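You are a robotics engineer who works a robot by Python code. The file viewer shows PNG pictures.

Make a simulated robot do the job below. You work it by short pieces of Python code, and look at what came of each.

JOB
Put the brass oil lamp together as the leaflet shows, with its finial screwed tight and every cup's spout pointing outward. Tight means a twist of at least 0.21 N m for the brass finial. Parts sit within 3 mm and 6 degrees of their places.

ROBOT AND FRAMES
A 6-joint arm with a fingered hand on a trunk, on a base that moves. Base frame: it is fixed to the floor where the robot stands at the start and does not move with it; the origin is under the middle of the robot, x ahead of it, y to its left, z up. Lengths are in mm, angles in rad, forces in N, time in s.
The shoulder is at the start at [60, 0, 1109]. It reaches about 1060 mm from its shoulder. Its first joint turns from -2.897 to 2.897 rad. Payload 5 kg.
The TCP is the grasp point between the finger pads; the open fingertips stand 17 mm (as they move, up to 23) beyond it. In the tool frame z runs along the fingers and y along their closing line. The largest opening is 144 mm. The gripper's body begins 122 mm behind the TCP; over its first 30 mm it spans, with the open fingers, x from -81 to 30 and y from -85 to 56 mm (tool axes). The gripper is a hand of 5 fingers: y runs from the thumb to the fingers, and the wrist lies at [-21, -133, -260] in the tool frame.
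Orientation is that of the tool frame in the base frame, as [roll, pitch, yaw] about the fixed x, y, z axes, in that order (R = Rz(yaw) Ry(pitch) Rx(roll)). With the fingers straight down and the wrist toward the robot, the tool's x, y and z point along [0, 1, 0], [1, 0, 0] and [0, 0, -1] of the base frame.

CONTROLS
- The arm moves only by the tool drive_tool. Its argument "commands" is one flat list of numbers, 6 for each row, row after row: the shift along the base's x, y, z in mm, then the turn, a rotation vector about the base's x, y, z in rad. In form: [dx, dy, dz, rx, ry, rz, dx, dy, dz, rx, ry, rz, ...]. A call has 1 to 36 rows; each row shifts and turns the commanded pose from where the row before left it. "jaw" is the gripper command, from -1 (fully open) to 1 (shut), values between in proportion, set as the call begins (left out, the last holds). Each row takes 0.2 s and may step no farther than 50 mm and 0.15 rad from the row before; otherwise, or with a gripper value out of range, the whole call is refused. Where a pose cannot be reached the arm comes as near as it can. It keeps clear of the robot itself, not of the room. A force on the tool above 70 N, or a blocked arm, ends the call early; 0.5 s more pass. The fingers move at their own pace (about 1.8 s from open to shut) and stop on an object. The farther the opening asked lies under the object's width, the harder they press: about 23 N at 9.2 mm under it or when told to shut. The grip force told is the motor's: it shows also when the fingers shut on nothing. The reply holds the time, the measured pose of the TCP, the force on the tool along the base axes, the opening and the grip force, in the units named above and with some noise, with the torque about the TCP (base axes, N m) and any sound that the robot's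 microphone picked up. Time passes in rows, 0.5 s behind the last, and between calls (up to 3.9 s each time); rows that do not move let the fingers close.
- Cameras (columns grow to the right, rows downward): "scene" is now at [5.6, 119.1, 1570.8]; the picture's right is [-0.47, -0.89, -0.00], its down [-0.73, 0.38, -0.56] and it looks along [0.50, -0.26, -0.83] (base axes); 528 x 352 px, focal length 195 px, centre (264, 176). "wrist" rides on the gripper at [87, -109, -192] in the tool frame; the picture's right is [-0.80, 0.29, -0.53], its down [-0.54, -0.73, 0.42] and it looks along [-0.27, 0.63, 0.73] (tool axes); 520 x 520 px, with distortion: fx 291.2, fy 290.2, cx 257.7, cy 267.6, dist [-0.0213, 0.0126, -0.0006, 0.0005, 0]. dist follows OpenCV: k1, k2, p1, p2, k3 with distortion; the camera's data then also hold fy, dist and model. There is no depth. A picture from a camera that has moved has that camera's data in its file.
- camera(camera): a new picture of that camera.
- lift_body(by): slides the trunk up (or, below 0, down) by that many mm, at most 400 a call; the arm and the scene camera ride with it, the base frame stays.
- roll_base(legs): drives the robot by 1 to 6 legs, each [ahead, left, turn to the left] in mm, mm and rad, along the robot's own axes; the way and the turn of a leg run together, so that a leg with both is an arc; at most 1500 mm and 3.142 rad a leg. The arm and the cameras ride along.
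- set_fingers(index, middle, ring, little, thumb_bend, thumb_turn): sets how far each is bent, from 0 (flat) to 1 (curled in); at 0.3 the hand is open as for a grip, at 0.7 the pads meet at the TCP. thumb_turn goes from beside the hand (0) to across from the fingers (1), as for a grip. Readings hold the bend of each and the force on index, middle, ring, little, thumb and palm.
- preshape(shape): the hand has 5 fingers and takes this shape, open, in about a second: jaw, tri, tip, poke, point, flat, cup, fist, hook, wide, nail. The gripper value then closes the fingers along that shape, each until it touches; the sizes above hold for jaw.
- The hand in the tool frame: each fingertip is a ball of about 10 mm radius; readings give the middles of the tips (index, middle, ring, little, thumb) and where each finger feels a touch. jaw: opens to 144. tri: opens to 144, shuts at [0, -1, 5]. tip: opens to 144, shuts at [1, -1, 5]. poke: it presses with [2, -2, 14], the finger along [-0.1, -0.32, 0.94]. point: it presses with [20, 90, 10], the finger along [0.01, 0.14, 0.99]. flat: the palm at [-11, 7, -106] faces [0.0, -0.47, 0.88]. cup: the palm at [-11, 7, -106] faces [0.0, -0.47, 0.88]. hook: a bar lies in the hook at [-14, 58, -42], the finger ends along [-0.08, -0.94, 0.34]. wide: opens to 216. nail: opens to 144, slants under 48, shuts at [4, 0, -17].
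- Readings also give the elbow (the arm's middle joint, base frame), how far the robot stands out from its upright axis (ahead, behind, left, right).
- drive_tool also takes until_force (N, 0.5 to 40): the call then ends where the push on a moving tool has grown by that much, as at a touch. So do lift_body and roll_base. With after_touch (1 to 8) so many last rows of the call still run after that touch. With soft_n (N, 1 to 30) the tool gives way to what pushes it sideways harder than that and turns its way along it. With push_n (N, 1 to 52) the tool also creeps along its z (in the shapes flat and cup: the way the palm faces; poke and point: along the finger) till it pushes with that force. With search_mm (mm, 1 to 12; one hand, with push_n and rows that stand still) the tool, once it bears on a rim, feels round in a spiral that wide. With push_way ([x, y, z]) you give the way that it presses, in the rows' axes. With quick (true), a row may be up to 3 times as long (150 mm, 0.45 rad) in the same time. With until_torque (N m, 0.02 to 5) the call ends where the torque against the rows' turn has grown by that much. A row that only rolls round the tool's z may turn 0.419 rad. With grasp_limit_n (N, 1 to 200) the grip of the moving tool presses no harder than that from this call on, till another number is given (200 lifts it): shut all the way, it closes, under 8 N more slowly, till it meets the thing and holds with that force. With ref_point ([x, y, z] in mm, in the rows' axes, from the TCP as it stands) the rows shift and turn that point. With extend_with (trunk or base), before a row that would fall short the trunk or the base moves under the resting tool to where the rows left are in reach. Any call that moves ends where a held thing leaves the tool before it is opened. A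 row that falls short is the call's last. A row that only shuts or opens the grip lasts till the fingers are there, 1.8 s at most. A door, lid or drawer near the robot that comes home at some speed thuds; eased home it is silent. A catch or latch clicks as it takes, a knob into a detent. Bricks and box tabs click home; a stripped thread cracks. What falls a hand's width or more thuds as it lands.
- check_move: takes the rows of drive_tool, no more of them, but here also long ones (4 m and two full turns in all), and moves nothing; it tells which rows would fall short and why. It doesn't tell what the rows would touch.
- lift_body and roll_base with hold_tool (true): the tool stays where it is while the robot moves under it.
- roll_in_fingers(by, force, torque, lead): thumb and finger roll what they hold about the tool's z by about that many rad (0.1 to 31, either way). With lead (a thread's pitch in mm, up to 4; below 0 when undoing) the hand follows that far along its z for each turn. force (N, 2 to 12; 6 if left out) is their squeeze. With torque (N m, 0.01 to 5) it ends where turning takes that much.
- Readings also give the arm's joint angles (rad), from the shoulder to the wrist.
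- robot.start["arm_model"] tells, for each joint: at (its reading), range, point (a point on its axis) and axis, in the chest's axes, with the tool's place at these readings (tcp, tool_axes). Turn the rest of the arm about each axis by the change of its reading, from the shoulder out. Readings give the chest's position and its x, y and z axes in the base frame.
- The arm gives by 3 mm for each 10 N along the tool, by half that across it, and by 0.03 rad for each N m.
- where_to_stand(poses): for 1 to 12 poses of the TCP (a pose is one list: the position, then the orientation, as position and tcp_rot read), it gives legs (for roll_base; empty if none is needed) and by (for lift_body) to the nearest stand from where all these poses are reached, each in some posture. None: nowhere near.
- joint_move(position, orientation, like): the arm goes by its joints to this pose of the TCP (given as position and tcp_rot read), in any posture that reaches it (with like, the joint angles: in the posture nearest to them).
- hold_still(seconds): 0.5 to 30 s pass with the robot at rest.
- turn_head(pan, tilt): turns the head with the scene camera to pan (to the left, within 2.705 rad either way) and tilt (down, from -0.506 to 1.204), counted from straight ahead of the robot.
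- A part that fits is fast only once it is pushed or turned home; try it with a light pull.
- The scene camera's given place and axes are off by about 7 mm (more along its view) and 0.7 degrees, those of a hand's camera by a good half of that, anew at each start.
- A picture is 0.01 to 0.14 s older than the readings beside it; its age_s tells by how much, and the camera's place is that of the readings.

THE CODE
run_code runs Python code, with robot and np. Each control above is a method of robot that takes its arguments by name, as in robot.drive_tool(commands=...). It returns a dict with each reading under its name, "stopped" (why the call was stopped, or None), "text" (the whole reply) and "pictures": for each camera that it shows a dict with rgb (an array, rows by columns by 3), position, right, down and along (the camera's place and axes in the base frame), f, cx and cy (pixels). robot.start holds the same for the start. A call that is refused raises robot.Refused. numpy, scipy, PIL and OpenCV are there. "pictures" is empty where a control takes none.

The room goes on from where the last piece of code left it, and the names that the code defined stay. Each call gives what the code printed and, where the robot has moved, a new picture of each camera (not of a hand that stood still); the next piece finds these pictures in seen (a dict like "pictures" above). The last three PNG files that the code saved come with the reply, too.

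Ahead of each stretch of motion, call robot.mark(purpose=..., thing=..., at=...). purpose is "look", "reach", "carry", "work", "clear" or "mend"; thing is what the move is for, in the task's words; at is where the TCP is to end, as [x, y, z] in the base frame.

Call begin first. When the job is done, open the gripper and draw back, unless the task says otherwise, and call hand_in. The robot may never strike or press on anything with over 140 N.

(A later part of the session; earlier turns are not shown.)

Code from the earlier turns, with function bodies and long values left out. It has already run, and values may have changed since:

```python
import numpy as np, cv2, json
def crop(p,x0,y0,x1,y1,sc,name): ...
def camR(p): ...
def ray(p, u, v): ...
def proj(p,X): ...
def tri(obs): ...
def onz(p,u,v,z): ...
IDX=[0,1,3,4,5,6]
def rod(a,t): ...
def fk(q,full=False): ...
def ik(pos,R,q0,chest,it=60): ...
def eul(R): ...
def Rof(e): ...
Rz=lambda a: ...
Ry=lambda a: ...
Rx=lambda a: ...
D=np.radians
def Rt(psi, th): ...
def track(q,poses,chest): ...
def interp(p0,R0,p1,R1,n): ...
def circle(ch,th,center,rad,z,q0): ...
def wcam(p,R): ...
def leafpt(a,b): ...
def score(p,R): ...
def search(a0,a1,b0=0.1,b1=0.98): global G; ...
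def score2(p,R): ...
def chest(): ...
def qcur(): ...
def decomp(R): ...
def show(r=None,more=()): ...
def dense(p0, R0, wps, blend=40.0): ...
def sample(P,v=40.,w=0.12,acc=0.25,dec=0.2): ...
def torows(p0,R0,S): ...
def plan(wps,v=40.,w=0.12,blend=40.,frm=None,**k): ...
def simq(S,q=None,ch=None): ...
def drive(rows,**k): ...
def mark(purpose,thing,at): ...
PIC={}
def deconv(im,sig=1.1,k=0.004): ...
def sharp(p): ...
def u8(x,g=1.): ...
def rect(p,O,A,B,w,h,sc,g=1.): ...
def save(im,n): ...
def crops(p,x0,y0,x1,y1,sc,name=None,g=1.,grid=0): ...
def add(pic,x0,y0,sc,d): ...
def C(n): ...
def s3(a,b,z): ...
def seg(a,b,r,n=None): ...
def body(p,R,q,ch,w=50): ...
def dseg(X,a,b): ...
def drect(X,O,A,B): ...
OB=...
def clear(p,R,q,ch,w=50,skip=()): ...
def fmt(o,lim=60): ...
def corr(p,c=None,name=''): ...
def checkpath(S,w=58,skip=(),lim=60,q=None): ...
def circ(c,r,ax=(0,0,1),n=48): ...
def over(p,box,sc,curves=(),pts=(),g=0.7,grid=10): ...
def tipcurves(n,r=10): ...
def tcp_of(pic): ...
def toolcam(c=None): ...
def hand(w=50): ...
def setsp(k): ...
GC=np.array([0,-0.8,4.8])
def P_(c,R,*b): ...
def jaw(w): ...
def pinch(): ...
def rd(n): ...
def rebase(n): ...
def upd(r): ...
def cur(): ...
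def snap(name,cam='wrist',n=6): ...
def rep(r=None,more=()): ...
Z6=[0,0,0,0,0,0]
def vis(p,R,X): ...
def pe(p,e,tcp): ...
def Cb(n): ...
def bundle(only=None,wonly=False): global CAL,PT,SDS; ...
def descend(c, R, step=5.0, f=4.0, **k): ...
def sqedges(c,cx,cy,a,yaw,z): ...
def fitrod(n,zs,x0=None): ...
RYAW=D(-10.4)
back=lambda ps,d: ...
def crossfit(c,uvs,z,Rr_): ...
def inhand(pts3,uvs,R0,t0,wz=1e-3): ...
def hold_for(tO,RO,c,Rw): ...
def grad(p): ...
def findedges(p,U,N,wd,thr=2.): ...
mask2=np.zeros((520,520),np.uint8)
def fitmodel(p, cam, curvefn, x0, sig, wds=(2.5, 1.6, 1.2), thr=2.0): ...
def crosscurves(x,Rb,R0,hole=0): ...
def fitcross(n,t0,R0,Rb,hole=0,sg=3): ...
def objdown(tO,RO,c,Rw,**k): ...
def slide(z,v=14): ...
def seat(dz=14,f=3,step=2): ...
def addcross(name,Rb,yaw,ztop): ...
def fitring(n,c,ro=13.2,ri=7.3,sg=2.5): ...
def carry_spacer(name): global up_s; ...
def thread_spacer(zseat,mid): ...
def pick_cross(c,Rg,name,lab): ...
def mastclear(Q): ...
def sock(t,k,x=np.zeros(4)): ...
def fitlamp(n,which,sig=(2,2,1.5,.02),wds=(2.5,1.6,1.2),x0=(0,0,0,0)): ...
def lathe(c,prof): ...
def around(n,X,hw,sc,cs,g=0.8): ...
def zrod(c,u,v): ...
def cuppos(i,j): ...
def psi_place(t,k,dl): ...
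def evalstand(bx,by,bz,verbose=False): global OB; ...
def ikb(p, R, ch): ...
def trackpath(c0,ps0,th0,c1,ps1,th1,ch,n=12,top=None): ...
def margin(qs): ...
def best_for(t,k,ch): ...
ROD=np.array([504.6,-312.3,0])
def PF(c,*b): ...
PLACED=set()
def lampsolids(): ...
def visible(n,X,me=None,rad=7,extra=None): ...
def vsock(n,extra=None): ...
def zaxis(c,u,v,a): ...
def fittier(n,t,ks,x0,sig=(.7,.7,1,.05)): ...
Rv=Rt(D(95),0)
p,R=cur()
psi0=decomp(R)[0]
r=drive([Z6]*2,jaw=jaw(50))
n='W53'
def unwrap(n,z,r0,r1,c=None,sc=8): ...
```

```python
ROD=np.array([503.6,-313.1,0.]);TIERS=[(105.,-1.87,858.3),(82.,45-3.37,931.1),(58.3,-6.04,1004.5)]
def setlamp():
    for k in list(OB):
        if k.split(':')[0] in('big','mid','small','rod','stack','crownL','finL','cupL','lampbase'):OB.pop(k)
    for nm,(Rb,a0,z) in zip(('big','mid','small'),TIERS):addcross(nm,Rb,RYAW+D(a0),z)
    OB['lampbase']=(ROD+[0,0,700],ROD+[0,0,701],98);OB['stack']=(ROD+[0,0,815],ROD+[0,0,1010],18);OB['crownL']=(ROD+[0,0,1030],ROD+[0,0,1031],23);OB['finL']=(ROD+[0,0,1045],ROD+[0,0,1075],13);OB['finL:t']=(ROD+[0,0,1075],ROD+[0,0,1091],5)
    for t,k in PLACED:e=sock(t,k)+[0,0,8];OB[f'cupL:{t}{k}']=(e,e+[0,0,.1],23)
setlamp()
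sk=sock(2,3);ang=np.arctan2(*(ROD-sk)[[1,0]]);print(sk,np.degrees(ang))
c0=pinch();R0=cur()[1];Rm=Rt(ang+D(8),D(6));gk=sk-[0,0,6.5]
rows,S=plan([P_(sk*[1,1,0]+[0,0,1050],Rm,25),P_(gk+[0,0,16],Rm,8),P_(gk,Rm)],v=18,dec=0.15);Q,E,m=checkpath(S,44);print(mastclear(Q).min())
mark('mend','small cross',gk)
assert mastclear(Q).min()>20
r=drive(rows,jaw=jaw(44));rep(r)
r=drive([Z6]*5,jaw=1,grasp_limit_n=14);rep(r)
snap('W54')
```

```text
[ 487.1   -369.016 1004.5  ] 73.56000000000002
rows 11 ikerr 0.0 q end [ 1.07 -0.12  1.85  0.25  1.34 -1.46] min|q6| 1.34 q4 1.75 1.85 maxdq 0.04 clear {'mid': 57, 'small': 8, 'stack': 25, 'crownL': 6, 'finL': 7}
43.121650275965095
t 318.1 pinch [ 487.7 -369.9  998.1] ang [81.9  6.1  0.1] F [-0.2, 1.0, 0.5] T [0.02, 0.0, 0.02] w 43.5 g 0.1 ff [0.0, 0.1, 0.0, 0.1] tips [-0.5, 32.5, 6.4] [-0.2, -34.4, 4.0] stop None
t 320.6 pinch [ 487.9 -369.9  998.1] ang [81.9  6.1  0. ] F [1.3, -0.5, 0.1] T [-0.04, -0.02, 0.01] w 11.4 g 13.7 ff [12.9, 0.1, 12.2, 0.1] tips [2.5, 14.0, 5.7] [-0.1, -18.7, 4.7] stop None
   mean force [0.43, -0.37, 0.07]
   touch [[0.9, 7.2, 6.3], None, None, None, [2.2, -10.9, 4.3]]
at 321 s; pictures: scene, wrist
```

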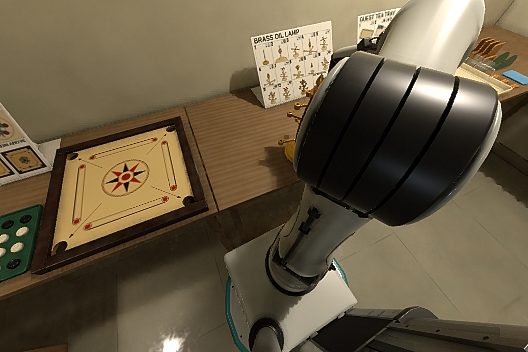

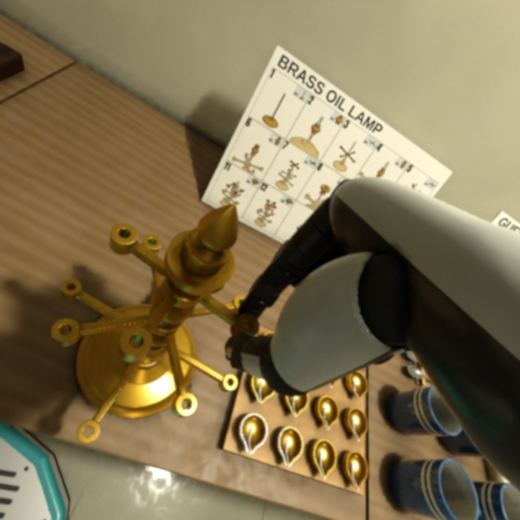

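```python
def tiers(n,x0=(0,0,0),ks=([1,2,3],[0,1,2],[1,2])):
    return [fittier(n,t,ks[t],[0,0,0,D(x0[t])]) for t in range(3)]
tiers('W54')
tg=np.array([np.cos(D(-13.5)),np.sin(D(-13.5)),0])
r=drive([np.r_[tg*0.5,0,0,0]]*14,until_force=8);rep(r)
snap('W55');X=tiers('W55',(1,2,3))
save(over(C('W55'),(40,190,290,460),5,[circ(sock(t,k,X[t]),9.5) for t in range(3) for k in range(4)]),'a.png')
```

```text
W54 tier 0 [-0.2  -1.25 -0.67] -0.14 (79, 132, 0.38)
W54 tier 1 [-0.56 -0.73  0.56] -0.21 (124, 132, 0.43)
W54 tier 2 [ 0.2  -0.45 -0.41] -0.13 (81, 88, 0.44)
t 323.9 pinch [ 493.6 -370.3  998.3] ang [81.6  6.2  0.1] F [-7.1, 0.9, 0.1] T [-0.01, 0.11, 0.11] w 12.0 g 14.2 ff [10.3, 0.0, 16.9, 0.0] tips [1.5, 11.4, 4.8] [1.2, -22.8, 5.2] stop None
   touch [[1.5, 4.0, 5.0], None, None, None, [3.0, -13.8, 5.5]]
W55 tier 0 [ 1.48 -0.04  0.08] 0.2 (83, 132, 0.5)
W55 tier 1 [ 1.02  0.26 -2.59] 1.19 (71, 132, 0.53)
W55 tier 2 [0.95 0.33 1.02] 1.59 (66, 88, 0.43)
at 324 s; pictures: scene, wrist, a.png
```

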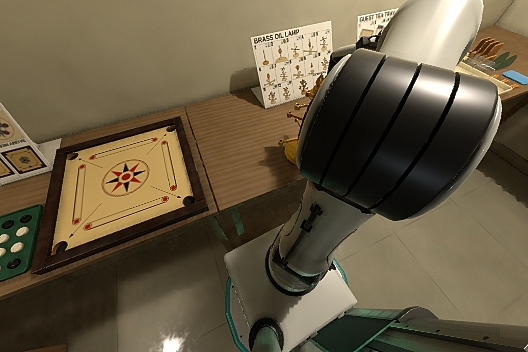

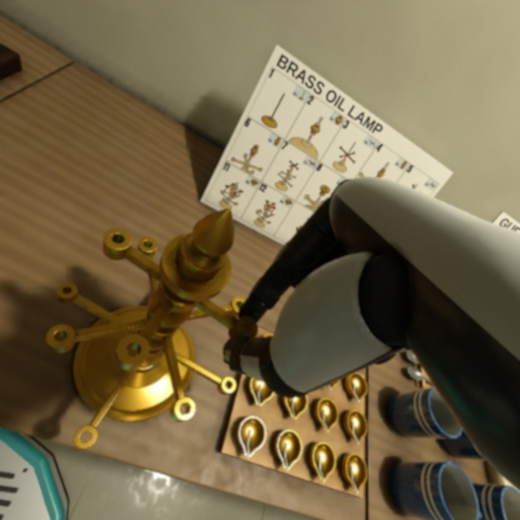

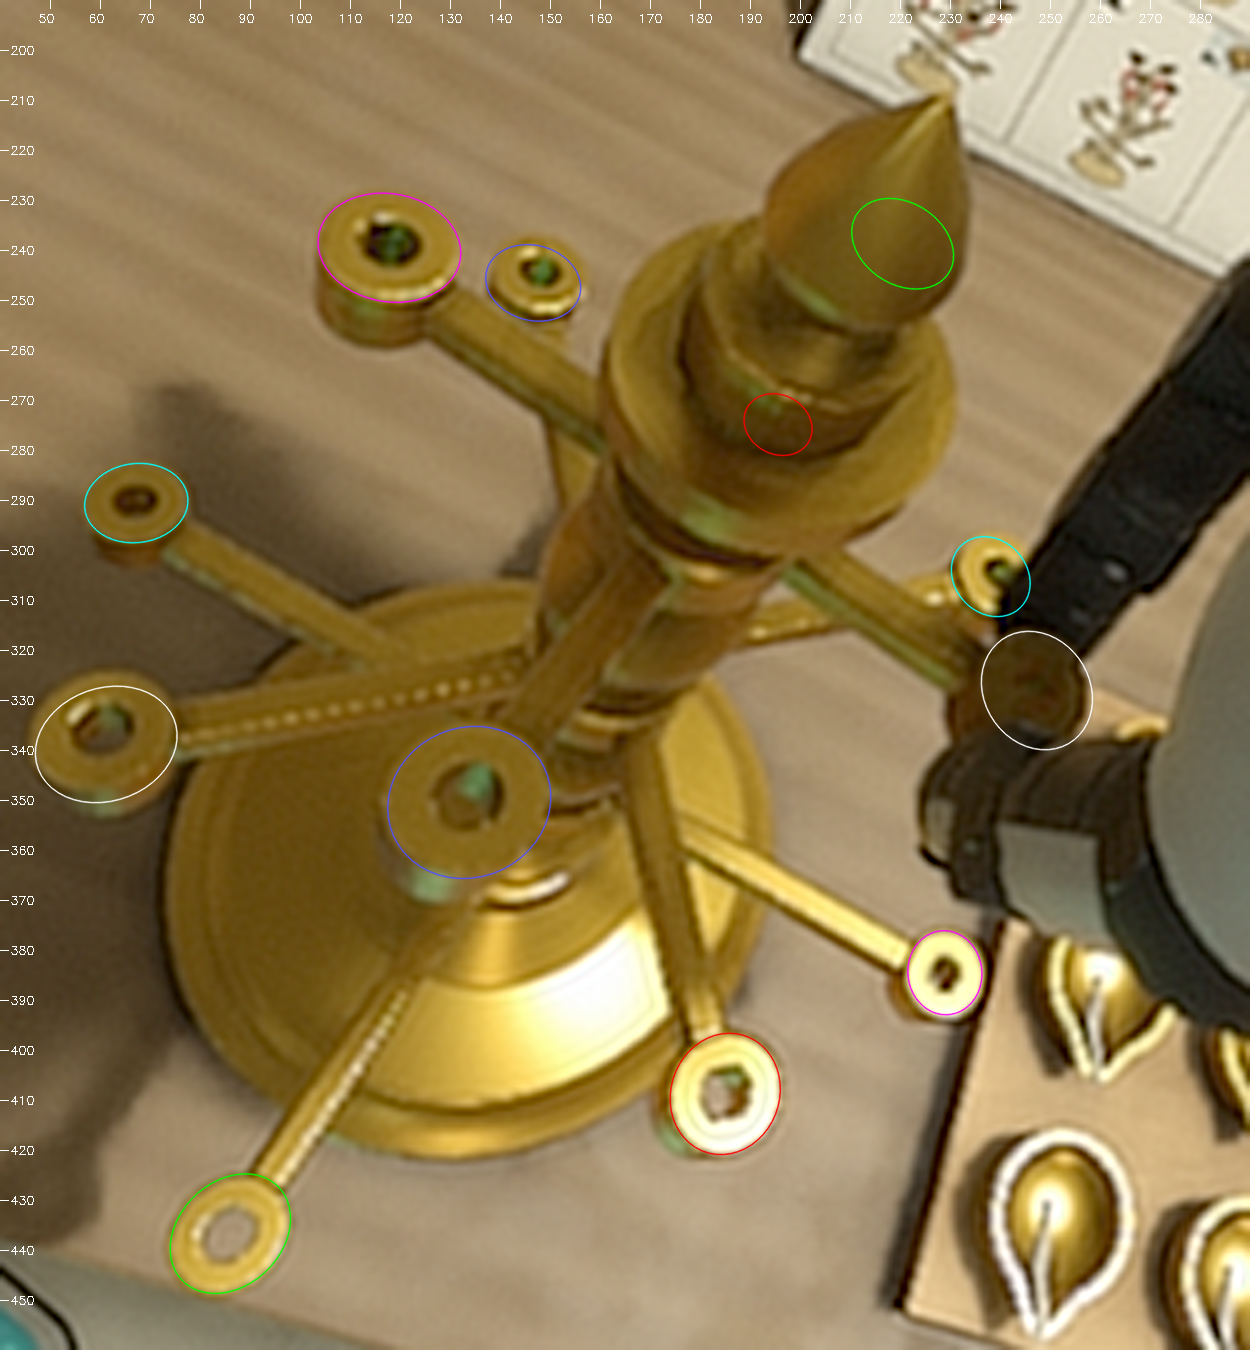

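```python
import inspect
snap('W56'); rep()
xs=tiers('W56',(0.3,1,2))
cv=[circ(sock(t,k,xs[t]),r_,n=28) for t in range(3) for k in range(4) for r_ in (9.5,3.9)]
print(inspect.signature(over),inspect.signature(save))
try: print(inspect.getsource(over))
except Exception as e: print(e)
```

```text
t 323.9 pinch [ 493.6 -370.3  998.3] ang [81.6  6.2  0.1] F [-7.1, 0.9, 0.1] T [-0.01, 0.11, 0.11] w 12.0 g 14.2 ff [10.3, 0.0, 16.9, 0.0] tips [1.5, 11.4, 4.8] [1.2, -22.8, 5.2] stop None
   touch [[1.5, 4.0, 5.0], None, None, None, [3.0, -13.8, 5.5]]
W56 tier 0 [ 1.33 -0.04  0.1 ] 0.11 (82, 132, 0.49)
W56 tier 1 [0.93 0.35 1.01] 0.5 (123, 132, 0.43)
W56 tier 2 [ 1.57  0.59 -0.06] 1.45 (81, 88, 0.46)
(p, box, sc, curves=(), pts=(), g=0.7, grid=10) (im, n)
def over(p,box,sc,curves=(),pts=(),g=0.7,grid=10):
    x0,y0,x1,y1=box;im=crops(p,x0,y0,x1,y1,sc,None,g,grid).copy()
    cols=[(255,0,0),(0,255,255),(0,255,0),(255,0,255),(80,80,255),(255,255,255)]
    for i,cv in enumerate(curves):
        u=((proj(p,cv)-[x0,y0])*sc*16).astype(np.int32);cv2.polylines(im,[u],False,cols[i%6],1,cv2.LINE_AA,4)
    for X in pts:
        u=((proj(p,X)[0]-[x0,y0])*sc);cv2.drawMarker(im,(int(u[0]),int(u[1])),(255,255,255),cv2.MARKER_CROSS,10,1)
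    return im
at 324 s; pictures: none, as the robot has not moved
```

```python
save(over(C('W56'),(0,0,520,520),2,cv,grid=50),'a.png')
print(ROD,TIERS,np.degrees(RYAW))
```

```text
[ 503.6 -313.1    0. ] [(105.0, -1.87, 858.3), (82.0, 41.63, 931.1), (58.3, -6.04, 1004.5)] -10.4
at 324 s; pictures: a.png
```

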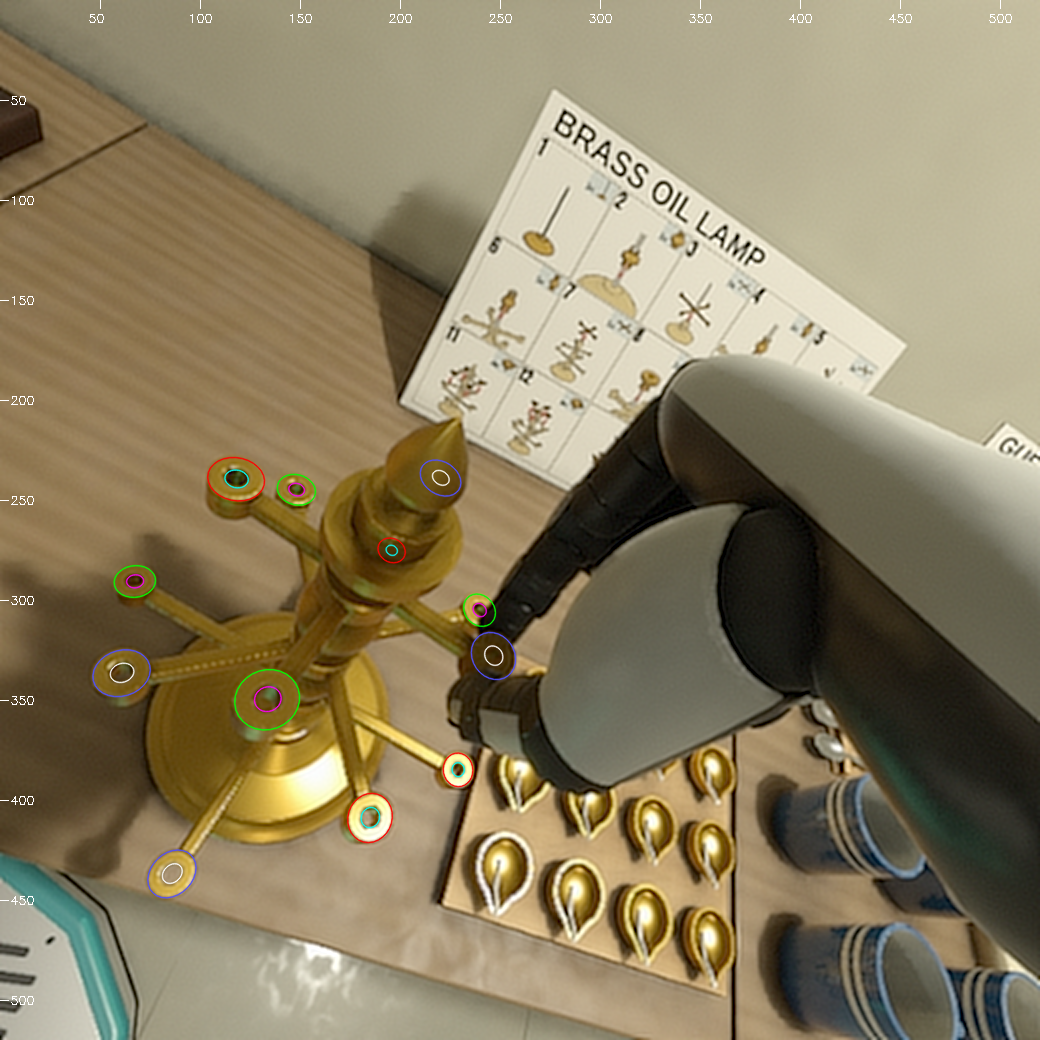

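```python
mark('mend','small cross',cur()[0])
r=upd(robot.hold_still(seconds=2.5));rep()
snap('W57');xs=tiers('W57',(0.3,1,2.5))
```

```text
t 326.4 pinch [ 493.5 -370.1  998.6] ang [81.6  6.1  0.1] F [-5.7, 1.0, 0.3] T [0.04, 0.04, 0.09] w 10.4 g 14.3 ff [10.0, 0.0, 15.5, 0.0] tips [2.0, 12.4, 5.5] [1.2, -22.8, 5.2] stop None
   mean force [-5.98, 1.37, -0.01]
   touch [[0.5, 6.0, 5.6], None, None, None, [1.6, -14.3, 5.6]]
W57 tier 0 [0.47 0.17 0.25] 0.42 (81, 132, 0.47)
W57 tier 1 [0.36 0.44 1.16] 0.96 (123, 132, 0.43)
W57 tier 2 [1.06 0.52 0.35] 1.82 (79, 88, 0.46)
at 326 s; pictures: scene, wrist
```

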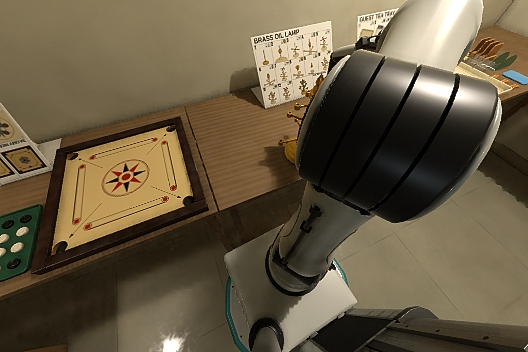

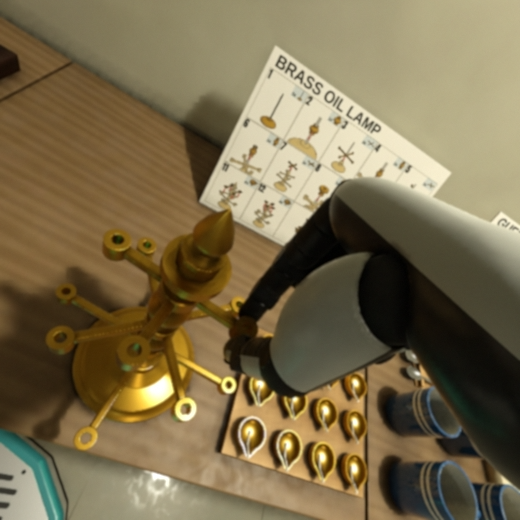

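```python
tg=np.array([np.cos(D(-13)),np.sin(D(-13)),0])
mark('mend','small cross',cur()[0]+tg*2)
rows=np.zeros((36,6));rows[:4,:3]=tg*0.2;rows[4:,:3]=tg*0.04
r=drive(rows);rep()
snap('W58');xs=tiers('W58',(0.6,1.5,3))
```

```text
t 333.6 pinch [ 493.5 -370.4  998.6] ang [81.7  6.1 -0. ] F [-5.8, 0.9, 0.3] T [-0.01, 0.02, 0.15] w 10.1 g 14.0 ff [11.1, 0.0, 16.7, 0.0] tips [1.9, 12.8, 6.0] [0.5, -20.6, 3.9] stop None
   mean force [-5.25, 0.96, 0.01]
   touch [[1.3, 5.9, 6.7], None, None, None, [2.9, -13.1, 4.9]]
W58 tier 0 [0.8  0.21 0.21] 0.97 (81, 132, 0.45)
W58 tier 1 [0.46 0.46 1.18] 1.82 (123, 132, 0.42)
W58 tier 2 [1.08 0.55 0.28] 2.59 (79, 88, 0.43)
at 334 s; pictures: scene, wrist
```

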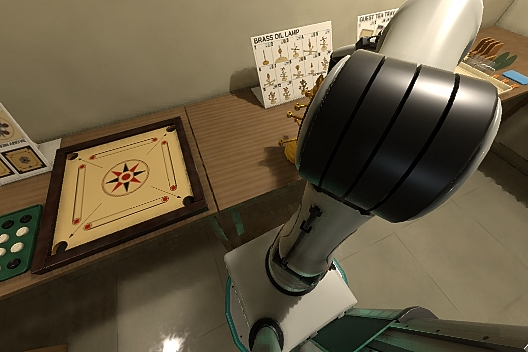

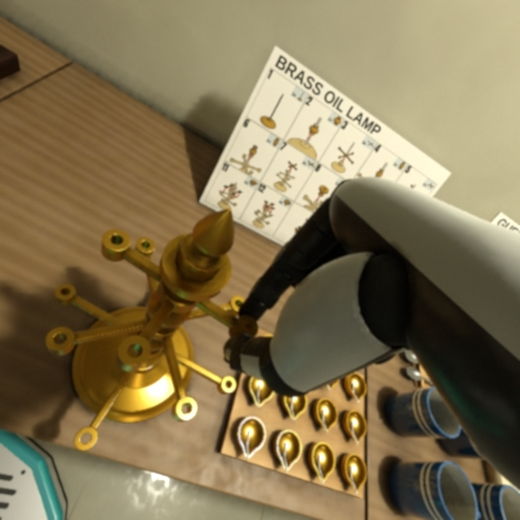

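```python
mark('mend','small cross',cur()[0]+tg*3)
rows=np.zeros((36,6));rows[:4,:3]=tg*0.45;rows[4:,:3]=tg*0.05
r=drive(rows);rep()
snap('W59');xs=tiers('W59',(1.2,2.3,3.5))
```

```text
t 340.9 pinch [ 495.4 -370.6  999.5] ang [81.7  6.1 -0. ] F [-6.4, 1.0, -0.7] T [0.05, 0.03, 0.17] w 10.0 g 14.0 ff [10.3, 0.1, 16.7, 0.1] tips [1.9, 12.8, 6.0] [-0.9, -20.4, 5.2] stop None
   mean force [-6.46, 1.1, 0.03]
   touch [[0.8, 5.2, 6.1], None, None, None, [2.9, -13.5, 4.9]]
W59 tier 0 [1.14 0.42 1.11] 1.69 (81, 132, 0.45)
W59 tier 1 [0.71 0.78 1.9 ] 3.1 (120, 132, 0.41)
W59 tier 2 [1.49 0.99 0.75] 4.2 (80, 88, 0.44)
at 341 s; pictures: scene, wrist
```

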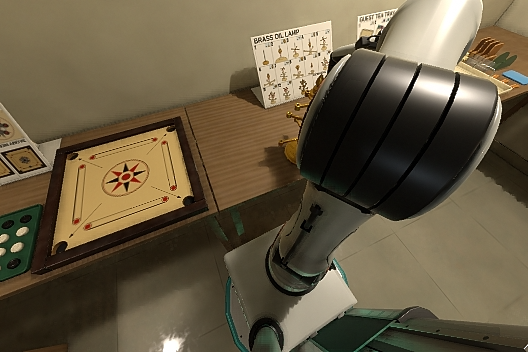

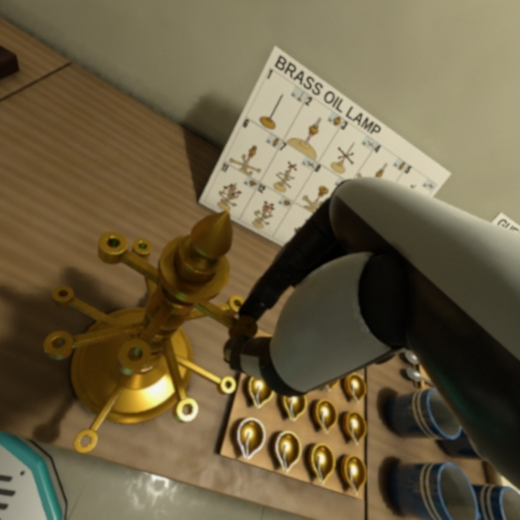

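```python
R95=Rt(D(95),0.)
cF=np.array([504.0,-312.3,1053.5])
p0,R0=cur()
rows0=np.zeros((3,6));rows0[:2,:3]=-tg*1.2
frm=(p0-tg*2.4,R0)
rows,S=plan([P_([497,-371,1035],Rt(D(86),D(4)),20),P_([508,-362,1055.5],R95,15),P_(cF+[0,0,1],R95)],v=22,w=0.06,frm=frm)
Q,E,m=checkpath(S,50,skip=('small',));print(mastclear(Q))
for (p,R) in S: print((p+R@GC).round(1),decomp(R).round(0), fmt(clear(p,R,Q[0],chest(),50,()),15))
```

```text
rows 10 ikerr 0.0 q end [ 0.94 -0.21  1.79  0.15  1.48 -1.56] min|q6| 1.36 q4 1.69 1.82 maxdq 0.04 clear {'small': 6, 'stack': 27, 'crownL': 8, 'finL': 5}
[ 94.415  95.615  97.661  99.794 101.256  95.985  81.837  71.016  63.861  60.3  ]
[ 493.6 -370.2 1004.8] [82.  6. -0.] {'small': 6}
[ 494.8 -370.5 1015.2] [84.  5. -0.] {'small': 10}
[ 497.  -370.1 1029.2] [86.  4. -0.] {}
[ 500.4 -368.1 1040.8] [89.  3. -0.] {}
[ 504.1 -365.  1048.2] [92.  1. -0.] {}
[ 507.  -354.3 1054.7] [95.  0. -0.] {}
[ 506.  -337.5 1055. ] [95.  0.  0.] {'crownL': 15}
[ 505.  -324.9 1054.8] [95.  0.  0.] {'crownL': 9, 'finL': 12}
[ 504.3 -316.5 1054.6] [95.  0.  0.] {'crownL': 8, 'finL': 8}
[ 504.  -312.3 1054.5] [95.  0.  0.] {'crownL': 8, 'finL': 5}
at 341 s; pictures: none, as the robot has not moved
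```

```python
mark('mend','finial',P_(cF,R95)[0])
r=drive(np.vstack([rows0,rows]),jaw=jaw(50));rep()
snap('W60');xs=tiers('W60',(1.5,3,4))
cv=[circ(sock(t,k,xs[t]),r_,n=28) for t in range(3) for k in range(4) for r_ in (9.5,3.9)]
c0=ROD+[xs[2][0],xs[2][1],0]
cv+=[circ(c0+[0,0,1039],23),circ(c0+[0,0,1050],12)]
save(over(C('W60'),(100,150,400,450),3,cv,pts=[c0+[0,0,1095],pinch()],grid=50),'a.png')
```

```text
t 343.8 pinch [ 504.3 -312.  1053.1] ang [94.9 -0.1  0. ] F [-0.3, 0.1, 0.4] T [-0.04, 0.03, 0.01] w 49.2 g 0.1 ff [0.0, 0.1, 0.1, 0.1] tips [-0.6, 35.2, 6.1] [-0.2, -36.2, 4.0] stop None
W60 tier 0 [-0.44  0.97  1.23] 1.62 (131, 132, 0.46)
W60 tier 1 [-0.33  1.    1.05] 3.18 (120, 132, 0.39)
W60 tier 2 [0.38 0.75 0.27] 3.88 (75, 88, 0.43)
at 344 s; pictures: scene, wrist, a.png
```

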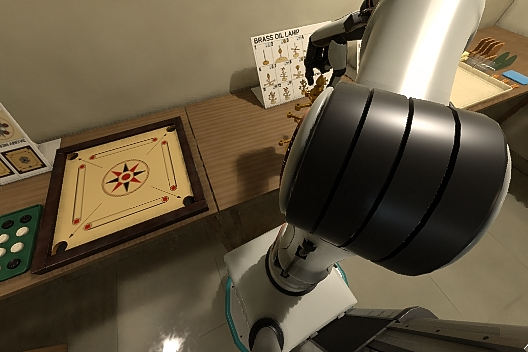

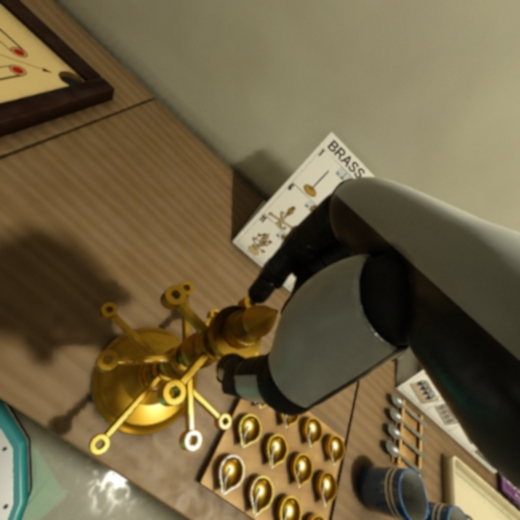

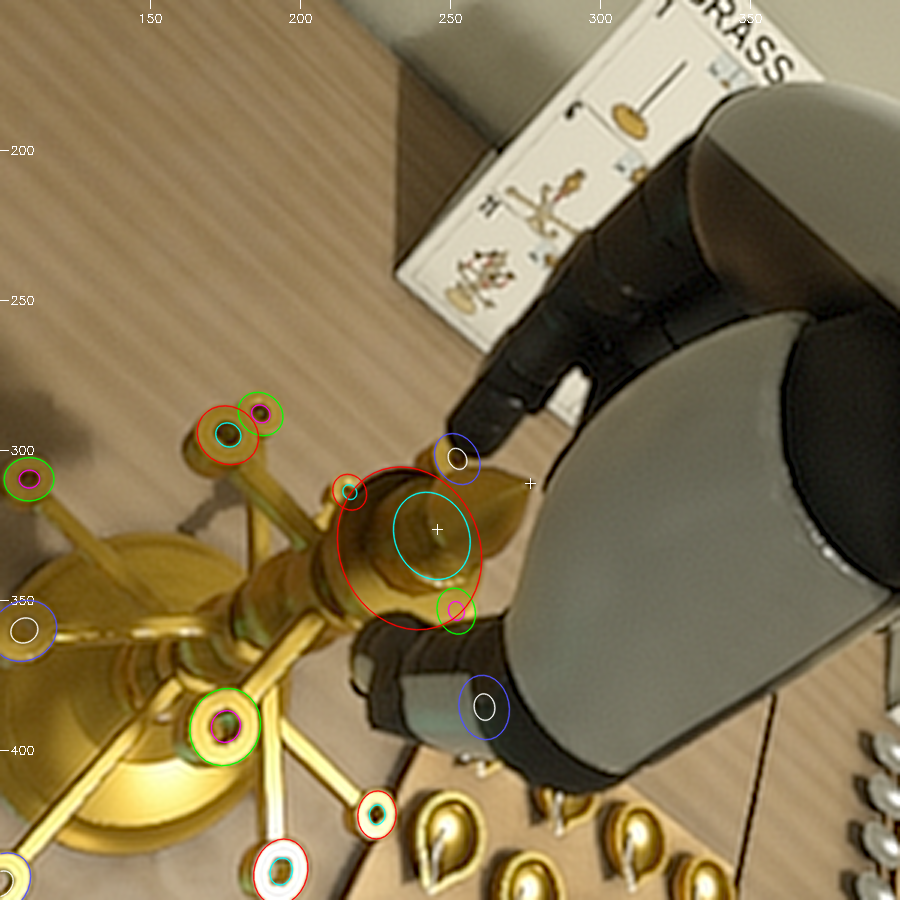

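```python
mark('work','finial',cur()[0])
r=drive(np.zeros((6,6)),jaw=1.0,grasp_limit_n=18);rep()
p,R=cur();a0=decomp(R)[0]
rows=np.zeros((24,6));rows[:,5]=-0.014
r=drive(rows,until_torque=0.26,ref_point=[float(x) for x in R@np.array([0.6,-0.9,0])]);rep();print(r['text'][:400])
r1=r
if r['stopped']:
    mark('clear','finial',cur()[0])
    r=drive(np.zeros((2,6)),jaw=jaw(50));rep()
snap('W61');xs=tiers('W61',(1.5,3,3.5))
```

```text
t 346.2 pinch [ 504.5 -312.1 1052.9] ang [94.9  0.  -0.1] F [2.0, 0.1, 0.3] T [-0.02, -0.06, 0.01] w 19.2 g 17.9 ff [18.3, 0.0, 16.3, 0.0] tips [1.1, 18.9, 6.0] [0.1, -23.9, 4.3] stop None
   mean force [1.14, -0.03, 0.28]
   touch [[0.3, 12.1, 5.5], None, None, None, [-0.1, -16.1, 3.8]]
t 351.3 pinch [ 505.5 -313.3 1052.5] ang [85.  -0.1 -0.1] F [0.3, 0.3, 0.1] T [0.02, 0.01, 0.31] w 18.3 g 18.1 ff [19.4, 0.0, 19.4, 0.1] tips [2.4, 18.8, 5.8] [-0.7, -25.1, 4.6] stop stopped in row 14: the torque grew by the amount asked; the commanded pose is now the measured one
   touch [[0.5, 11.9, 5.8], None, None, None, [1.6, -17.2, 3.2]]
   stopped in row 14 the torque grew by the amount asked; the commanded pose is now the measured one
time_s: 351.3
position: [506.3, -313.4, 1057.3]
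tcp_rot: [3.14, 0.001, 1.483]
wrist_force: [0.3, 0.3, 0.1]
ft_torque: [0.02, 0.01, 0.31]
width: 18.3
grip_force: 18.1
shape: tip
bend: [0.64, 1.0, 1.0, 1.0, 0.63, 1.0]
finger forces: [19.4, 0.0, 0.0, 0.1, 19.4, 0.1]
fingertips: [[2.4, 18.8, 5.8], [-12.5, -3.0, -83.9], [-35.7, -6.2, -93.2], [-52.2, -8.2, -99.9], [-0.7, -25.1, 4.6]]
touch: [[0.5, 11.9,
t 353.1 pinch [ 505.5 -313.6 1052.3] ang [84.6 -0.1  0. ] F [0.0, 0.1, -0.2] T [0.02, -0.02, 0.0] w 50.8 g 0.0 ff [0.0, 0.0, 0.0, 0.1] tips [0.5, 37.2, 5.9] [-0.5, -37.0, 3.6] stop None
   mean force [-0.03, 0.38, 0.19]
W61 tier 0 [ 0.02 -0.74  0.82] 1.16 (128, 132, 0.4)
W61 tier 1 [-0.01 -0.77  0.78] 2.22 (126, 132, 0.37)
W61 tier 2 [ 0.37 -0.75  0.23] 2.69 (78, 88, 0.37)
at 353 s; pictures: scene, wrist
```

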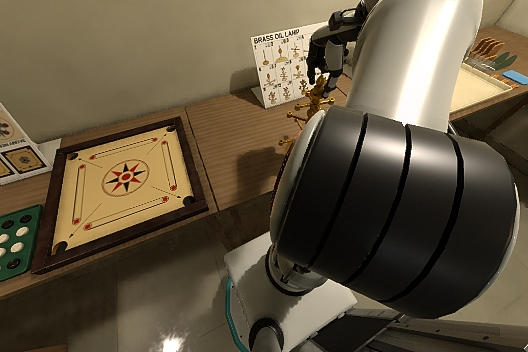

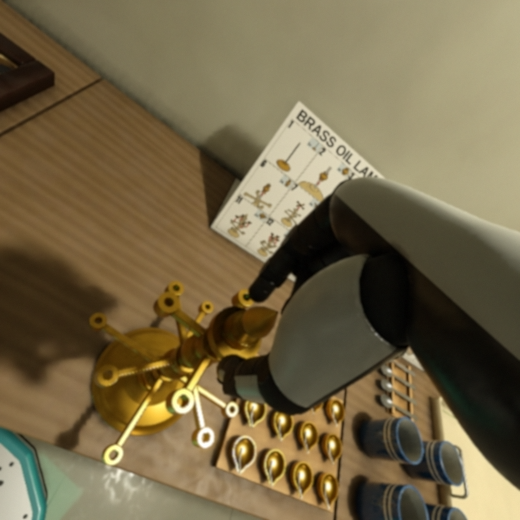

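```python
TIERS[0]=(105.,-0.71,858.5);TIERS[1]=(82.,45-1.15,931.3);TIERS[2]=(58.3,-3.35,1004.6);setlamp()
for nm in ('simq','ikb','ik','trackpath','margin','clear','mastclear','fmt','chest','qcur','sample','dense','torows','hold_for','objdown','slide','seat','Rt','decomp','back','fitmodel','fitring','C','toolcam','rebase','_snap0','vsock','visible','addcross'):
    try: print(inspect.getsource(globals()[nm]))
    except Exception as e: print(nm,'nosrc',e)
print({k:(np.round(v[0]),np.round(v[1]),v[2]) for k,v in OB.items()})
print(GC,IDX)
```

```text
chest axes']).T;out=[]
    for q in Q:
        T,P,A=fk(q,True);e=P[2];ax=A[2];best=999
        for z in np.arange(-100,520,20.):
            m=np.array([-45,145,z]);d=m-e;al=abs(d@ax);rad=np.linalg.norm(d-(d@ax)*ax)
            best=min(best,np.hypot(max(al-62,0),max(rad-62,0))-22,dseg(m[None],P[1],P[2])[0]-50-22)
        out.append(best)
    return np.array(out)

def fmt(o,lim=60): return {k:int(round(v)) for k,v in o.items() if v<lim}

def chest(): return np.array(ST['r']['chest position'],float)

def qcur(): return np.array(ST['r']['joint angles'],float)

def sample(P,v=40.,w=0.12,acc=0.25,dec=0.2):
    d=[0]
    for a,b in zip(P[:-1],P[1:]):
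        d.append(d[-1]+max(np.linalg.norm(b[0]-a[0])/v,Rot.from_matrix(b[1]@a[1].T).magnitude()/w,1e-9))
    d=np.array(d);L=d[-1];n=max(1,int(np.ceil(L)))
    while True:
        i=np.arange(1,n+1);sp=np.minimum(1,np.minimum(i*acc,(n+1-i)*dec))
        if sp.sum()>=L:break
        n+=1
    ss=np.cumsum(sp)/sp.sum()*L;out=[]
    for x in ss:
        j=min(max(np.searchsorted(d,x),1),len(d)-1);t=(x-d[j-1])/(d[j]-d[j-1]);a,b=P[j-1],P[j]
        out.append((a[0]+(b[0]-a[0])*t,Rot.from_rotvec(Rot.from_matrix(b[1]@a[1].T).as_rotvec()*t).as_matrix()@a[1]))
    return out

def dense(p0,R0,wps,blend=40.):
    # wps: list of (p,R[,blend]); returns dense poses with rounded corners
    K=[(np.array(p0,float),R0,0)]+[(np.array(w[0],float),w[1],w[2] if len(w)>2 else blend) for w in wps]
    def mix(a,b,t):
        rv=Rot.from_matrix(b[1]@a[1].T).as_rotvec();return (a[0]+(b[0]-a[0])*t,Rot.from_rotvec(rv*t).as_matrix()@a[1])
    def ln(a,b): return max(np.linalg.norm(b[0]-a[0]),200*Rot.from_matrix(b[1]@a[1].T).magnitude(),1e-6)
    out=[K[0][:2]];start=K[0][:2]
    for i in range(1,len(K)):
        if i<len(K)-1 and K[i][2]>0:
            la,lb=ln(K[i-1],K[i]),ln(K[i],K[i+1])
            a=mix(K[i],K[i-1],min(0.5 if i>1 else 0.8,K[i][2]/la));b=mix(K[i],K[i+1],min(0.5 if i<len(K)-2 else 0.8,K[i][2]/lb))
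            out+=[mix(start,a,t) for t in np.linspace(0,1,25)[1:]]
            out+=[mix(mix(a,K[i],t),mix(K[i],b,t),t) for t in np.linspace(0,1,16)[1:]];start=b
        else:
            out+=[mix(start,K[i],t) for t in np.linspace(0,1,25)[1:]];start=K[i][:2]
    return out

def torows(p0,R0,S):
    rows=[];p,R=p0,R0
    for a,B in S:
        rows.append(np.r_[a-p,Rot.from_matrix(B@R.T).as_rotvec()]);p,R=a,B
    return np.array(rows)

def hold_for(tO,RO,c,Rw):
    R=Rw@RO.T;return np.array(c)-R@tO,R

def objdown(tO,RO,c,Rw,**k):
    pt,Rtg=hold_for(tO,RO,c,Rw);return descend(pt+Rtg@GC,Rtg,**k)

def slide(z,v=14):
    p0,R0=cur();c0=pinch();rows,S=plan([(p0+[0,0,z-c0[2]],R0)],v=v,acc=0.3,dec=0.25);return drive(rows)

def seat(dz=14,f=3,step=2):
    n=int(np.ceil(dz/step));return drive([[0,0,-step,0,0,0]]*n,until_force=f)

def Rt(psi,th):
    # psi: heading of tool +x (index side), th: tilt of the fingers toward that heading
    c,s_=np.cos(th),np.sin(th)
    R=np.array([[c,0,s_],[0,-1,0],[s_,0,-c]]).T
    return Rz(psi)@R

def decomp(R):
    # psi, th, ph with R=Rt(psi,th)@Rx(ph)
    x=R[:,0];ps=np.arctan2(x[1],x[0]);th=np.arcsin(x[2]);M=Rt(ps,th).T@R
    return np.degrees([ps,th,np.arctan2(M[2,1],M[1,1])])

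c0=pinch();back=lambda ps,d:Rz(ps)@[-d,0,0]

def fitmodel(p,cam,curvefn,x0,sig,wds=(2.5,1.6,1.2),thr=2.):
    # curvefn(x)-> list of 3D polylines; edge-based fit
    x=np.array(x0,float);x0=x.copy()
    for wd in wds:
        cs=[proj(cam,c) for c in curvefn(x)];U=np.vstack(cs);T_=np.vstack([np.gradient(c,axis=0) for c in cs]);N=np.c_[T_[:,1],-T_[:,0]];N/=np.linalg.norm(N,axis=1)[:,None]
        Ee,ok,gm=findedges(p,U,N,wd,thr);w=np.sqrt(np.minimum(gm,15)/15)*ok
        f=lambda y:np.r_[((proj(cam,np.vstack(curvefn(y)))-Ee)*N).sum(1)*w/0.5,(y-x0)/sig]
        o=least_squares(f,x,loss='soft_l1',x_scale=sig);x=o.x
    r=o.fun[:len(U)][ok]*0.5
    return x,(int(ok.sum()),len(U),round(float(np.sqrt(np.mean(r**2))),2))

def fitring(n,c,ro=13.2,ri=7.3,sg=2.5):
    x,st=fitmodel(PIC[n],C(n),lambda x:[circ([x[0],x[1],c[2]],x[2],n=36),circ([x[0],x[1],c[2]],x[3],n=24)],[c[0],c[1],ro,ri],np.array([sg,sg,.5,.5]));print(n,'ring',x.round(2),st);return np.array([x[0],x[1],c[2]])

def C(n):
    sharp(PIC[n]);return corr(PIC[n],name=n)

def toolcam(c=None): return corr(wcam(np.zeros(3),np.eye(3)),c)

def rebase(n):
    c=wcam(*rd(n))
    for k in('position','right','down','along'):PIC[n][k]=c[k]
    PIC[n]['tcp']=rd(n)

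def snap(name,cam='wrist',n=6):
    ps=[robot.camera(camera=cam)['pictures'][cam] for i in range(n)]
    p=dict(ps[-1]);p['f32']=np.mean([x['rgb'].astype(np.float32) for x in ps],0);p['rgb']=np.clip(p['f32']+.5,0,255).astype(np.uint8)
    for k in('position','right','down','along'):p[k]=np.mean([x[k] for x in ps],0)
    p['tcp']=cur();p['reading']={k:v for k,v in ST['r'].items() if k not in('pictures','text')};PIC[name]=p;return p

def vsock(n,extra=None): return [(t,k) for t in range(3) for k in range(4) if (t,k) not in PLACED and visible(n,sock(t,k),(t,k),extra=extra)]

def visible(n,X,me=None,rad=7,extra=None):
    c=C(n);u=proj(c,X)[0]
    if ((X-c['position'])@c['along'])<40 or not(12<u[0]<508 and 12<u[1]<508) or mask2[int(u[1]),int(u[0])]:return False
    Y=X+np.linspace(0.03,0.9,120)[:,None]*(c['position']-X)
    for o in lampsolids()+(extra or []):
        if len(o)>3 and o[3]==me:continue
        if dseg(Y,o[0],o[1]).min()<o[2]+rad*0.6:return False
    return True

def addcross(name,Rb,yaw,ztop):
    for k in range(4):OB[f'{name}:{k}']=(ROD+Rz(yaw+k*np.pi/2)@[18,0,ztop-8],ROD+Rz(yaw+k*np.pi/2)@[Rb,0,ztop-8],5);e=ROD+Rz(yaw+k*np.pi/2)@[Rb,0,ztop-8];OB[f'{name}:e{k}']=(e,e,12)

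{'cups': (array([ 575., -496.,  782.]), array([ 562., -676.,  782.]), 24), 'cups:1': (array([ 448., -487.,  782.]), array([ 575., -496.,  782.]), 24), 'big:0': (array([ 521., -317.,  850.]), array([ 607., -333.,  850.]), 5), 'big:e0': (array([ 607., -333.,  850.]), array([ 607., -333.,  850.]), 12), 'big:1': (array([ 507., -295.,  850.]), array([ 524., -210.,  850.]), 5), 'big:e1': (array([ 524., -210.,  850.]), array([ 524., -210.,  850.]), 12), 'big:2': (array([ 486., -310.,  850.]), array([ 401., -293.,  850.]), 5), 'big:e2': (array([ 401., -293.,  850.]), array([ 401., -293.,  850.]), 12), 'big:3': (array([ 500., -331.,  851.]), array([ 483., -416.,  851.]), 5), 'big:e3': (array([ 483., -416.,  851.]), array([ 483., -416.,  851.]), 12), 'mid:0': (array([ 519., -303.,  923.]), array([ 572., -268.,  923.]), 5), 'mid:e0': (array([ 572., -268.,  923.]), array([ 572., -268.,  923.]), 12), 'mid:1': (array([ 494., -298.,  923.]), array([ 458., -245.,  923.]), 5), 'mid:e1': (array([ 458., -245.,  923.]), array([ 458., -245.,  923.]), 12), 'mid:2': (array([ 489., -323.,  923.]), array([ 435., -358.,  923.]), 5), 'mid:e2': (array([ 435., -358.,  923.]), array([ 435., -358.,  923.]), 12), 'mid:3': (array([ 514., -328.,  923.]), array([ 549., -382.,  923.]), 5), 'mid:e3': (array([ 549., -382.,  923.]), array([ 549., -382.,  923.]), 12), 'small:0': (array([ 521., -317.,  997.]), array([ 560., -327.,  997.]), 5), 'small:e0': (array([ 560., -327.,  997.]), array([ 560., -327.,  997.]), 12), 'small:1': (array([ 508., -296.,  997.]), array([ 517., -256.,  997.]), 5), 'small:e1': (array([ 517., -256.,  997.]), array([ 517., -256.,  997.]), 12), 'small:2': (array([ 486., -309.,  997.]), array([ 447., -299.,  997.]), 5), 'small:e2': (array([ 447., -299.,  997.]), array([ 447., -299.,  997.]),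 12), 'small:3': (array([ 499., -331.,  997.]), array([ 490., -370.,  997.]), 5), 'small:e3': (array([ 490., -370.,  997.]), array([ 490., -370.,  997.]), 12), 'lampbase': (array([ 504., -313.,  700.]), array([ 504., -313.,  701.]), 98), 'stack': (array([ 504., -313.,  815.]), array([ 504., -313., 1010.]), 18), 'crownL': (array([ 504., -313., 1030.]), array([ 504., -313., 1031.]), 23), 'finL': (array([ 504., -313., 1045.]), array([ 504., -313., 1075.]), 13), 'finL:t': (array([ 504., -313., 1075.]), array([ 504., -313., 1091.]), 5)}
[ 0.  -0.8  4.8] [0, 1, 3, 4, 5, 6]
at 353 s; pictures: none, as the robot has not moved
```

```python
cv=[circ(cuppos(i,j),22) for i in range(3) for j in range(4)]
save(over(C('W59'),(210,350,400,510),5,cv,grid=50),'a.png')
print(list(PIC))
for n in PIC:
    if n[0]=='W':
        try:
            c=C(n);X=np.array([cuppos(i,j) for i in range(3) for j in range(4)]);u=proj(c,X);d=(X-c['position'])@c['along']
            ok=[(d[k]>40 and 10<u[k,0]<510 and 10<u[k,1]<510 and not mask2[int(u[k,1]),int(u[k,0])]) for k in range(12)]
            if sum(ok)>3:print(n,sum(ok),np.linalg.norm(X-c['position'],axis=1)[ok].min().round(),c['position'].round())
        except Exception as e: pass
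```

```text
['S1', 'W1', 'W2', 'S2', 'W3', 'S3', 'S0', 'W0', 'W4', 'S4', 'W5', 'S5', 'W6', 'S6', 'W7', 'W8', 'W9', 'W10', 'W11', 'W12', 'W13', 'W14', 'W15', 'S15', 'W16', 'W17', 'W18', 'W19', 'W20', 'W21', 'W22', 'W23', 'W24', 'W25', 'W26', 'W27', 'W28', 'W29', 'W30', 'W31', 'W32', 'W33', 'W34', 'W35', 'W36', 'W37', 'W38', 'W39', 'W40', 'W41', 'W42', 'W43', 'W44', 'W45', 'W46', 'W47', 'W48', 'W49', 'W50', 'W51', 'W52', 'W53', 'W54', 'W55', 'W56', 'W57', 'W58', 'W59', 'W60', 'W61']
W1 12 814.0 [-225. -673. 1269.]
W0 8 821.0 [-207. -350. 1268.]
W6 12 601.0 [ 977. -132. 1051.]
W7 12 581.0 [ 982. -135.  996.]
W8 12 578.0 [ 981. -136.  992.]
W10 12 590.0 [ 554.  -87. 1219.]
W11 12 573.0 [ 541. -196. 1282.]
W12 12 505.0 [ 578. -230. 1222.]
W13 12 362.0 [ 574. -232. 1040.]
W14 12 360.0 [ 575. -231. 1035.]
W15 12 590.0 [ 544.   50. 1024.]
W16 12 574.0 [545.  47. 986.]
W17 12 575.0 [545.  49. 987.]
W18 12 586.0 [ 545.   49. 1017.]
W19 12 555.0 [ 590. -248. 1289.]
W20 12 528.0 [ 590. -246. 1257.]
W21 12 486.0 [ 587. -246. 1209.]
W22 12 374.0 [ 589. -247. 1071.]
W23 12 538.0 [ 921. -178. 1053.]
W24 12 514.0 [ 921. -178. 1000.]
W25 12 575.0 [ 577. -231. 1303.]
W26 12 405.0 [ 579. -232. 1098.]
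W27 12 637.0 [ 725.   79. 1023.]
W28 12 622.0 [724.  76. 987.]
W29 11 532.0 [ 397. -300. 1288.]
W30 10 502.0 [ 393. -304. 1257.]
W31 5 398.0 [ 393. -305. 1142.]
W34 12 577.0 [ 577. -230. 1304.]
W35 12 464.0 [ 578. -232. 1174.]
W36 12 487.0 [ 805. -131. 1019.]
W37 12 470.0 [ 803. -131.  982.]
W38 12 538.0 [ 617. -285. 1286.]
W39 12 509.0 [ 617. -280. 1251.]
W40 12 474.0 [ 615. -281. 1212.]
W43 12 561.0 [ 621. -239. 1289.]
W44 12 510.0 [ 622. -242. 1232.]
W48 12 573.0 [ 612. -230. 1298.]
W49 12 533.0 [ 612. -230. 1252.]
W50 8 527.0 [ 384. -249. 1259.]
W51 8 523.0 [ 388. -240. 1249.]
W52 8 531.0 [ 403. -222. 1250.]
W53 8 531.0 [ 403. -222. 1250.]
W54 6 456.0 [ 388. -295. 1201.]
W55 6 455.0 [ 395. -295. 1202.]
W56 6 455.0 [ 395. -295. 1202.]
W57 6 456.0 [ 395. -294. 1202.]
W58 6 455.0 [ 394. -295. 1202.]
W59 6 456.0 [ 396. -295. 1203.]
W60 8 522.0 [ 389. -239. 1249.]
W61 8 529.0 [ 405. -222. 1248.]
at 353 s; pictures: a.png
```

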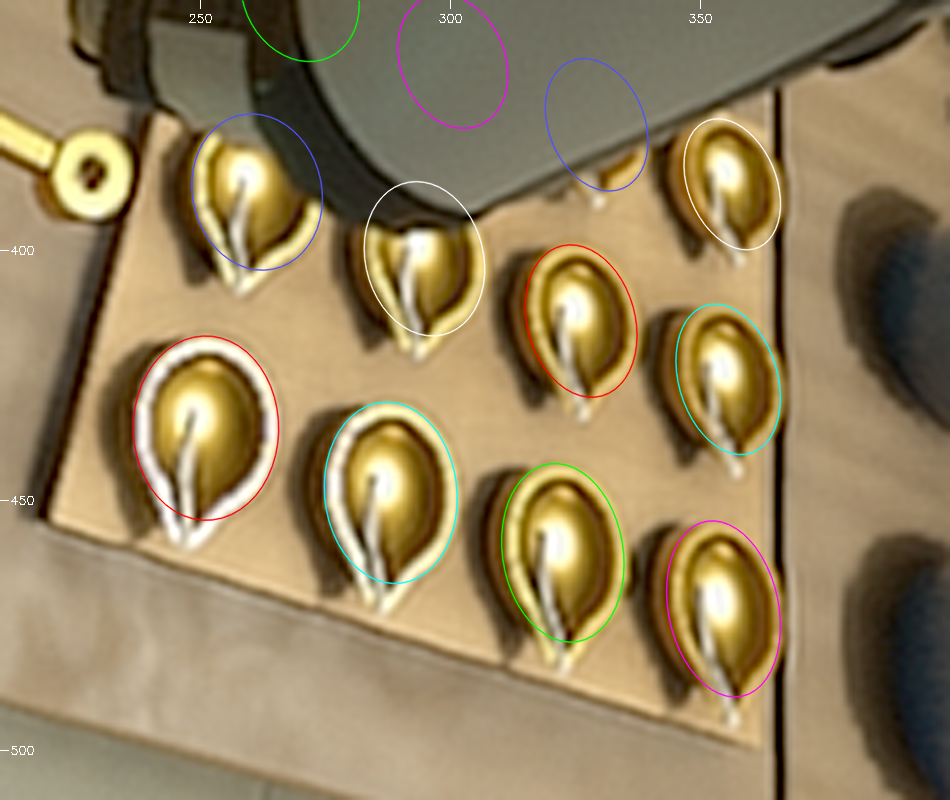

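```python
def hclear(c,R,w,skip=()):
    p=P_(c,R)[0];H=hand(w);X=p+H[:,:3]@R.T;o={}
    for k,(a,b,r) in OB.items():
        if k in skip:continue
        o[k]=(dseg(X,a,b)-r-H[:,3]).min()
    k=min(o,key=o.get);return o[k],k
nm=('big','mid','small')
for t in range(3):
    PLACED.clear();PLACED.update({(a,b) for a in range(t+1) for b in range(4)});setlamp()
    k=2;dirn=np.degrees(RYAW)+TIERS[t][1]+90*k
    print('tier',t)
    for th in (0,6,12,18,24,30):
        row=[]
        for dl in (-36,-28,-20,-10,0,10,20,28,36):
            R=Rt(D(dirn+180+dl),D(th));best=(999,'')
            for dz in (0,10,20):
                v=hclear(sock(t,k)+[0,0,14.5+dz],R,52,skip=('cups','cups:1',f'cupL:{t}{k}',f'{nm[t]}:e{k}',f'{nm[t]}:{k}'))
                if v[0]<best[0]:best=v
            row.append(f'{best[0]:4.0f} {best[1]:9s}')
        print(th,' '.join(row))
PLACED.clear();setlamp()
```

```text
tier 0
0  -13 mid:e1     -10 mid:e1      -4 mid:e1       5 mid:e1       7 small:e2     5 mid:e2      -4 mid:e2      -9 mid:e2      -9 mid:e2   
6  -11 mid:e1      -6 mid:e1       1 mid:e1      11 mid:e1      21 mid:e1      11 mid:e2       1 mid:e2      -5 mid:e2      -9 mid:e2   
12   -8 mid:e1      -1 mid:e1       7 mid:e1      17 mid:e1      27 mid:e2      16 mid:e2       6 mid:e2      -1 mid:e2      -7 mid:e2   
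18   -4 mid:e1       4 mid:e1      12 mid:e1      23 mid:e1      30 mid:e2      22 mid:e2      12 mid:e2       4 mid:e2      -4 mid:e2   
24    0 mid:e1       9 mid:e1      18 mid:e1      27 mid:e1      33 mid:e2      25 mid:e2      17 mid:e2       8 mid:e2       0 mid:e2   
30    5 mid:e1      14 mid:e1      21 mid:e1      30 mid:e1      35 mid:e2      27 mid:e2      20 mid:e2      13 mid:e2       5 mid:e2   
tier 1
0  -18 small:e2   -12 small:e2    -6 small:e2     3 small:e2    13 small:e2     4 small:e3    -6 small:e3   -13 small:e3   -19 small:e3 
6  -14 small:e2    -7 small:e2     0 small:e2     9 small:e2    17 small:e3     9 small:e3    -1 small:e3    -8 small:e3   -15 small:e3 
12   -9 small:e2    -1 small:e2     6 small:e2    15 small:e2    19 small:e3    12 small:e3     3 small:e3    -3 small:e3   -11 small:e3 
18   -4 small:e2     3 small:e2    10 small:e2    18 small:e2    22 small:e3    14 small:e3     6 small:e3     0 small:e3    -7 small:e3 
24   -1 small:e2     6 small:e2    13 small:e2    22 small:e2    25 small:e3    17 small:e3     9 small:e3     3 small:e3    -4 small:e3 
30    2 small:e2     9 small:e2    16 small:e2    23 small:e2    26 small:e3    20 small:e3    12 small:e3     5 small:e3    -1 small:e3 
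tier 2
0   13 cupL:21     15 cupL:21     18 cupL:21     23 cupL:21     29 cupL:23     23 cupL:23     18 cupL:23     15 cupL:23     13 cupL:23  
6   13 crownL      16 cupL:21     19 cupL:21     24 cupL:21     29 cupL:21     23 cupL:23     18 cupL:23     15 cupL:23     13 cupL:23  
12   13 crownL      16 cupL:21     19 cupL:21     24 cupL:21     29 cupL:23     24 cupL:23     19 cupL:23     15 cupL:23     13 cupL:23  
18   13 crownL      16 cupL:21     19 cupL:21     24 cupL:21     29 cupL:23     24 cupL:23     19 cupL:23     16 cupL:23     13 cupL:23  
24   14 crownL      17 cupL:21     19 cupL:21     24 cupL:21     29 cupL:23     23 cupL:23     19 cupL:23     16 cupL:23     13 cupL:23  
30   14 crownL      17 cupL:21     19 cupL:21     24 cupL:21     29 cupL:23     23 cupL:23     19 cupL:23     16 cupL:23     14 cupL:23
at 353 s; pictures: none, as the robot has not moved
```

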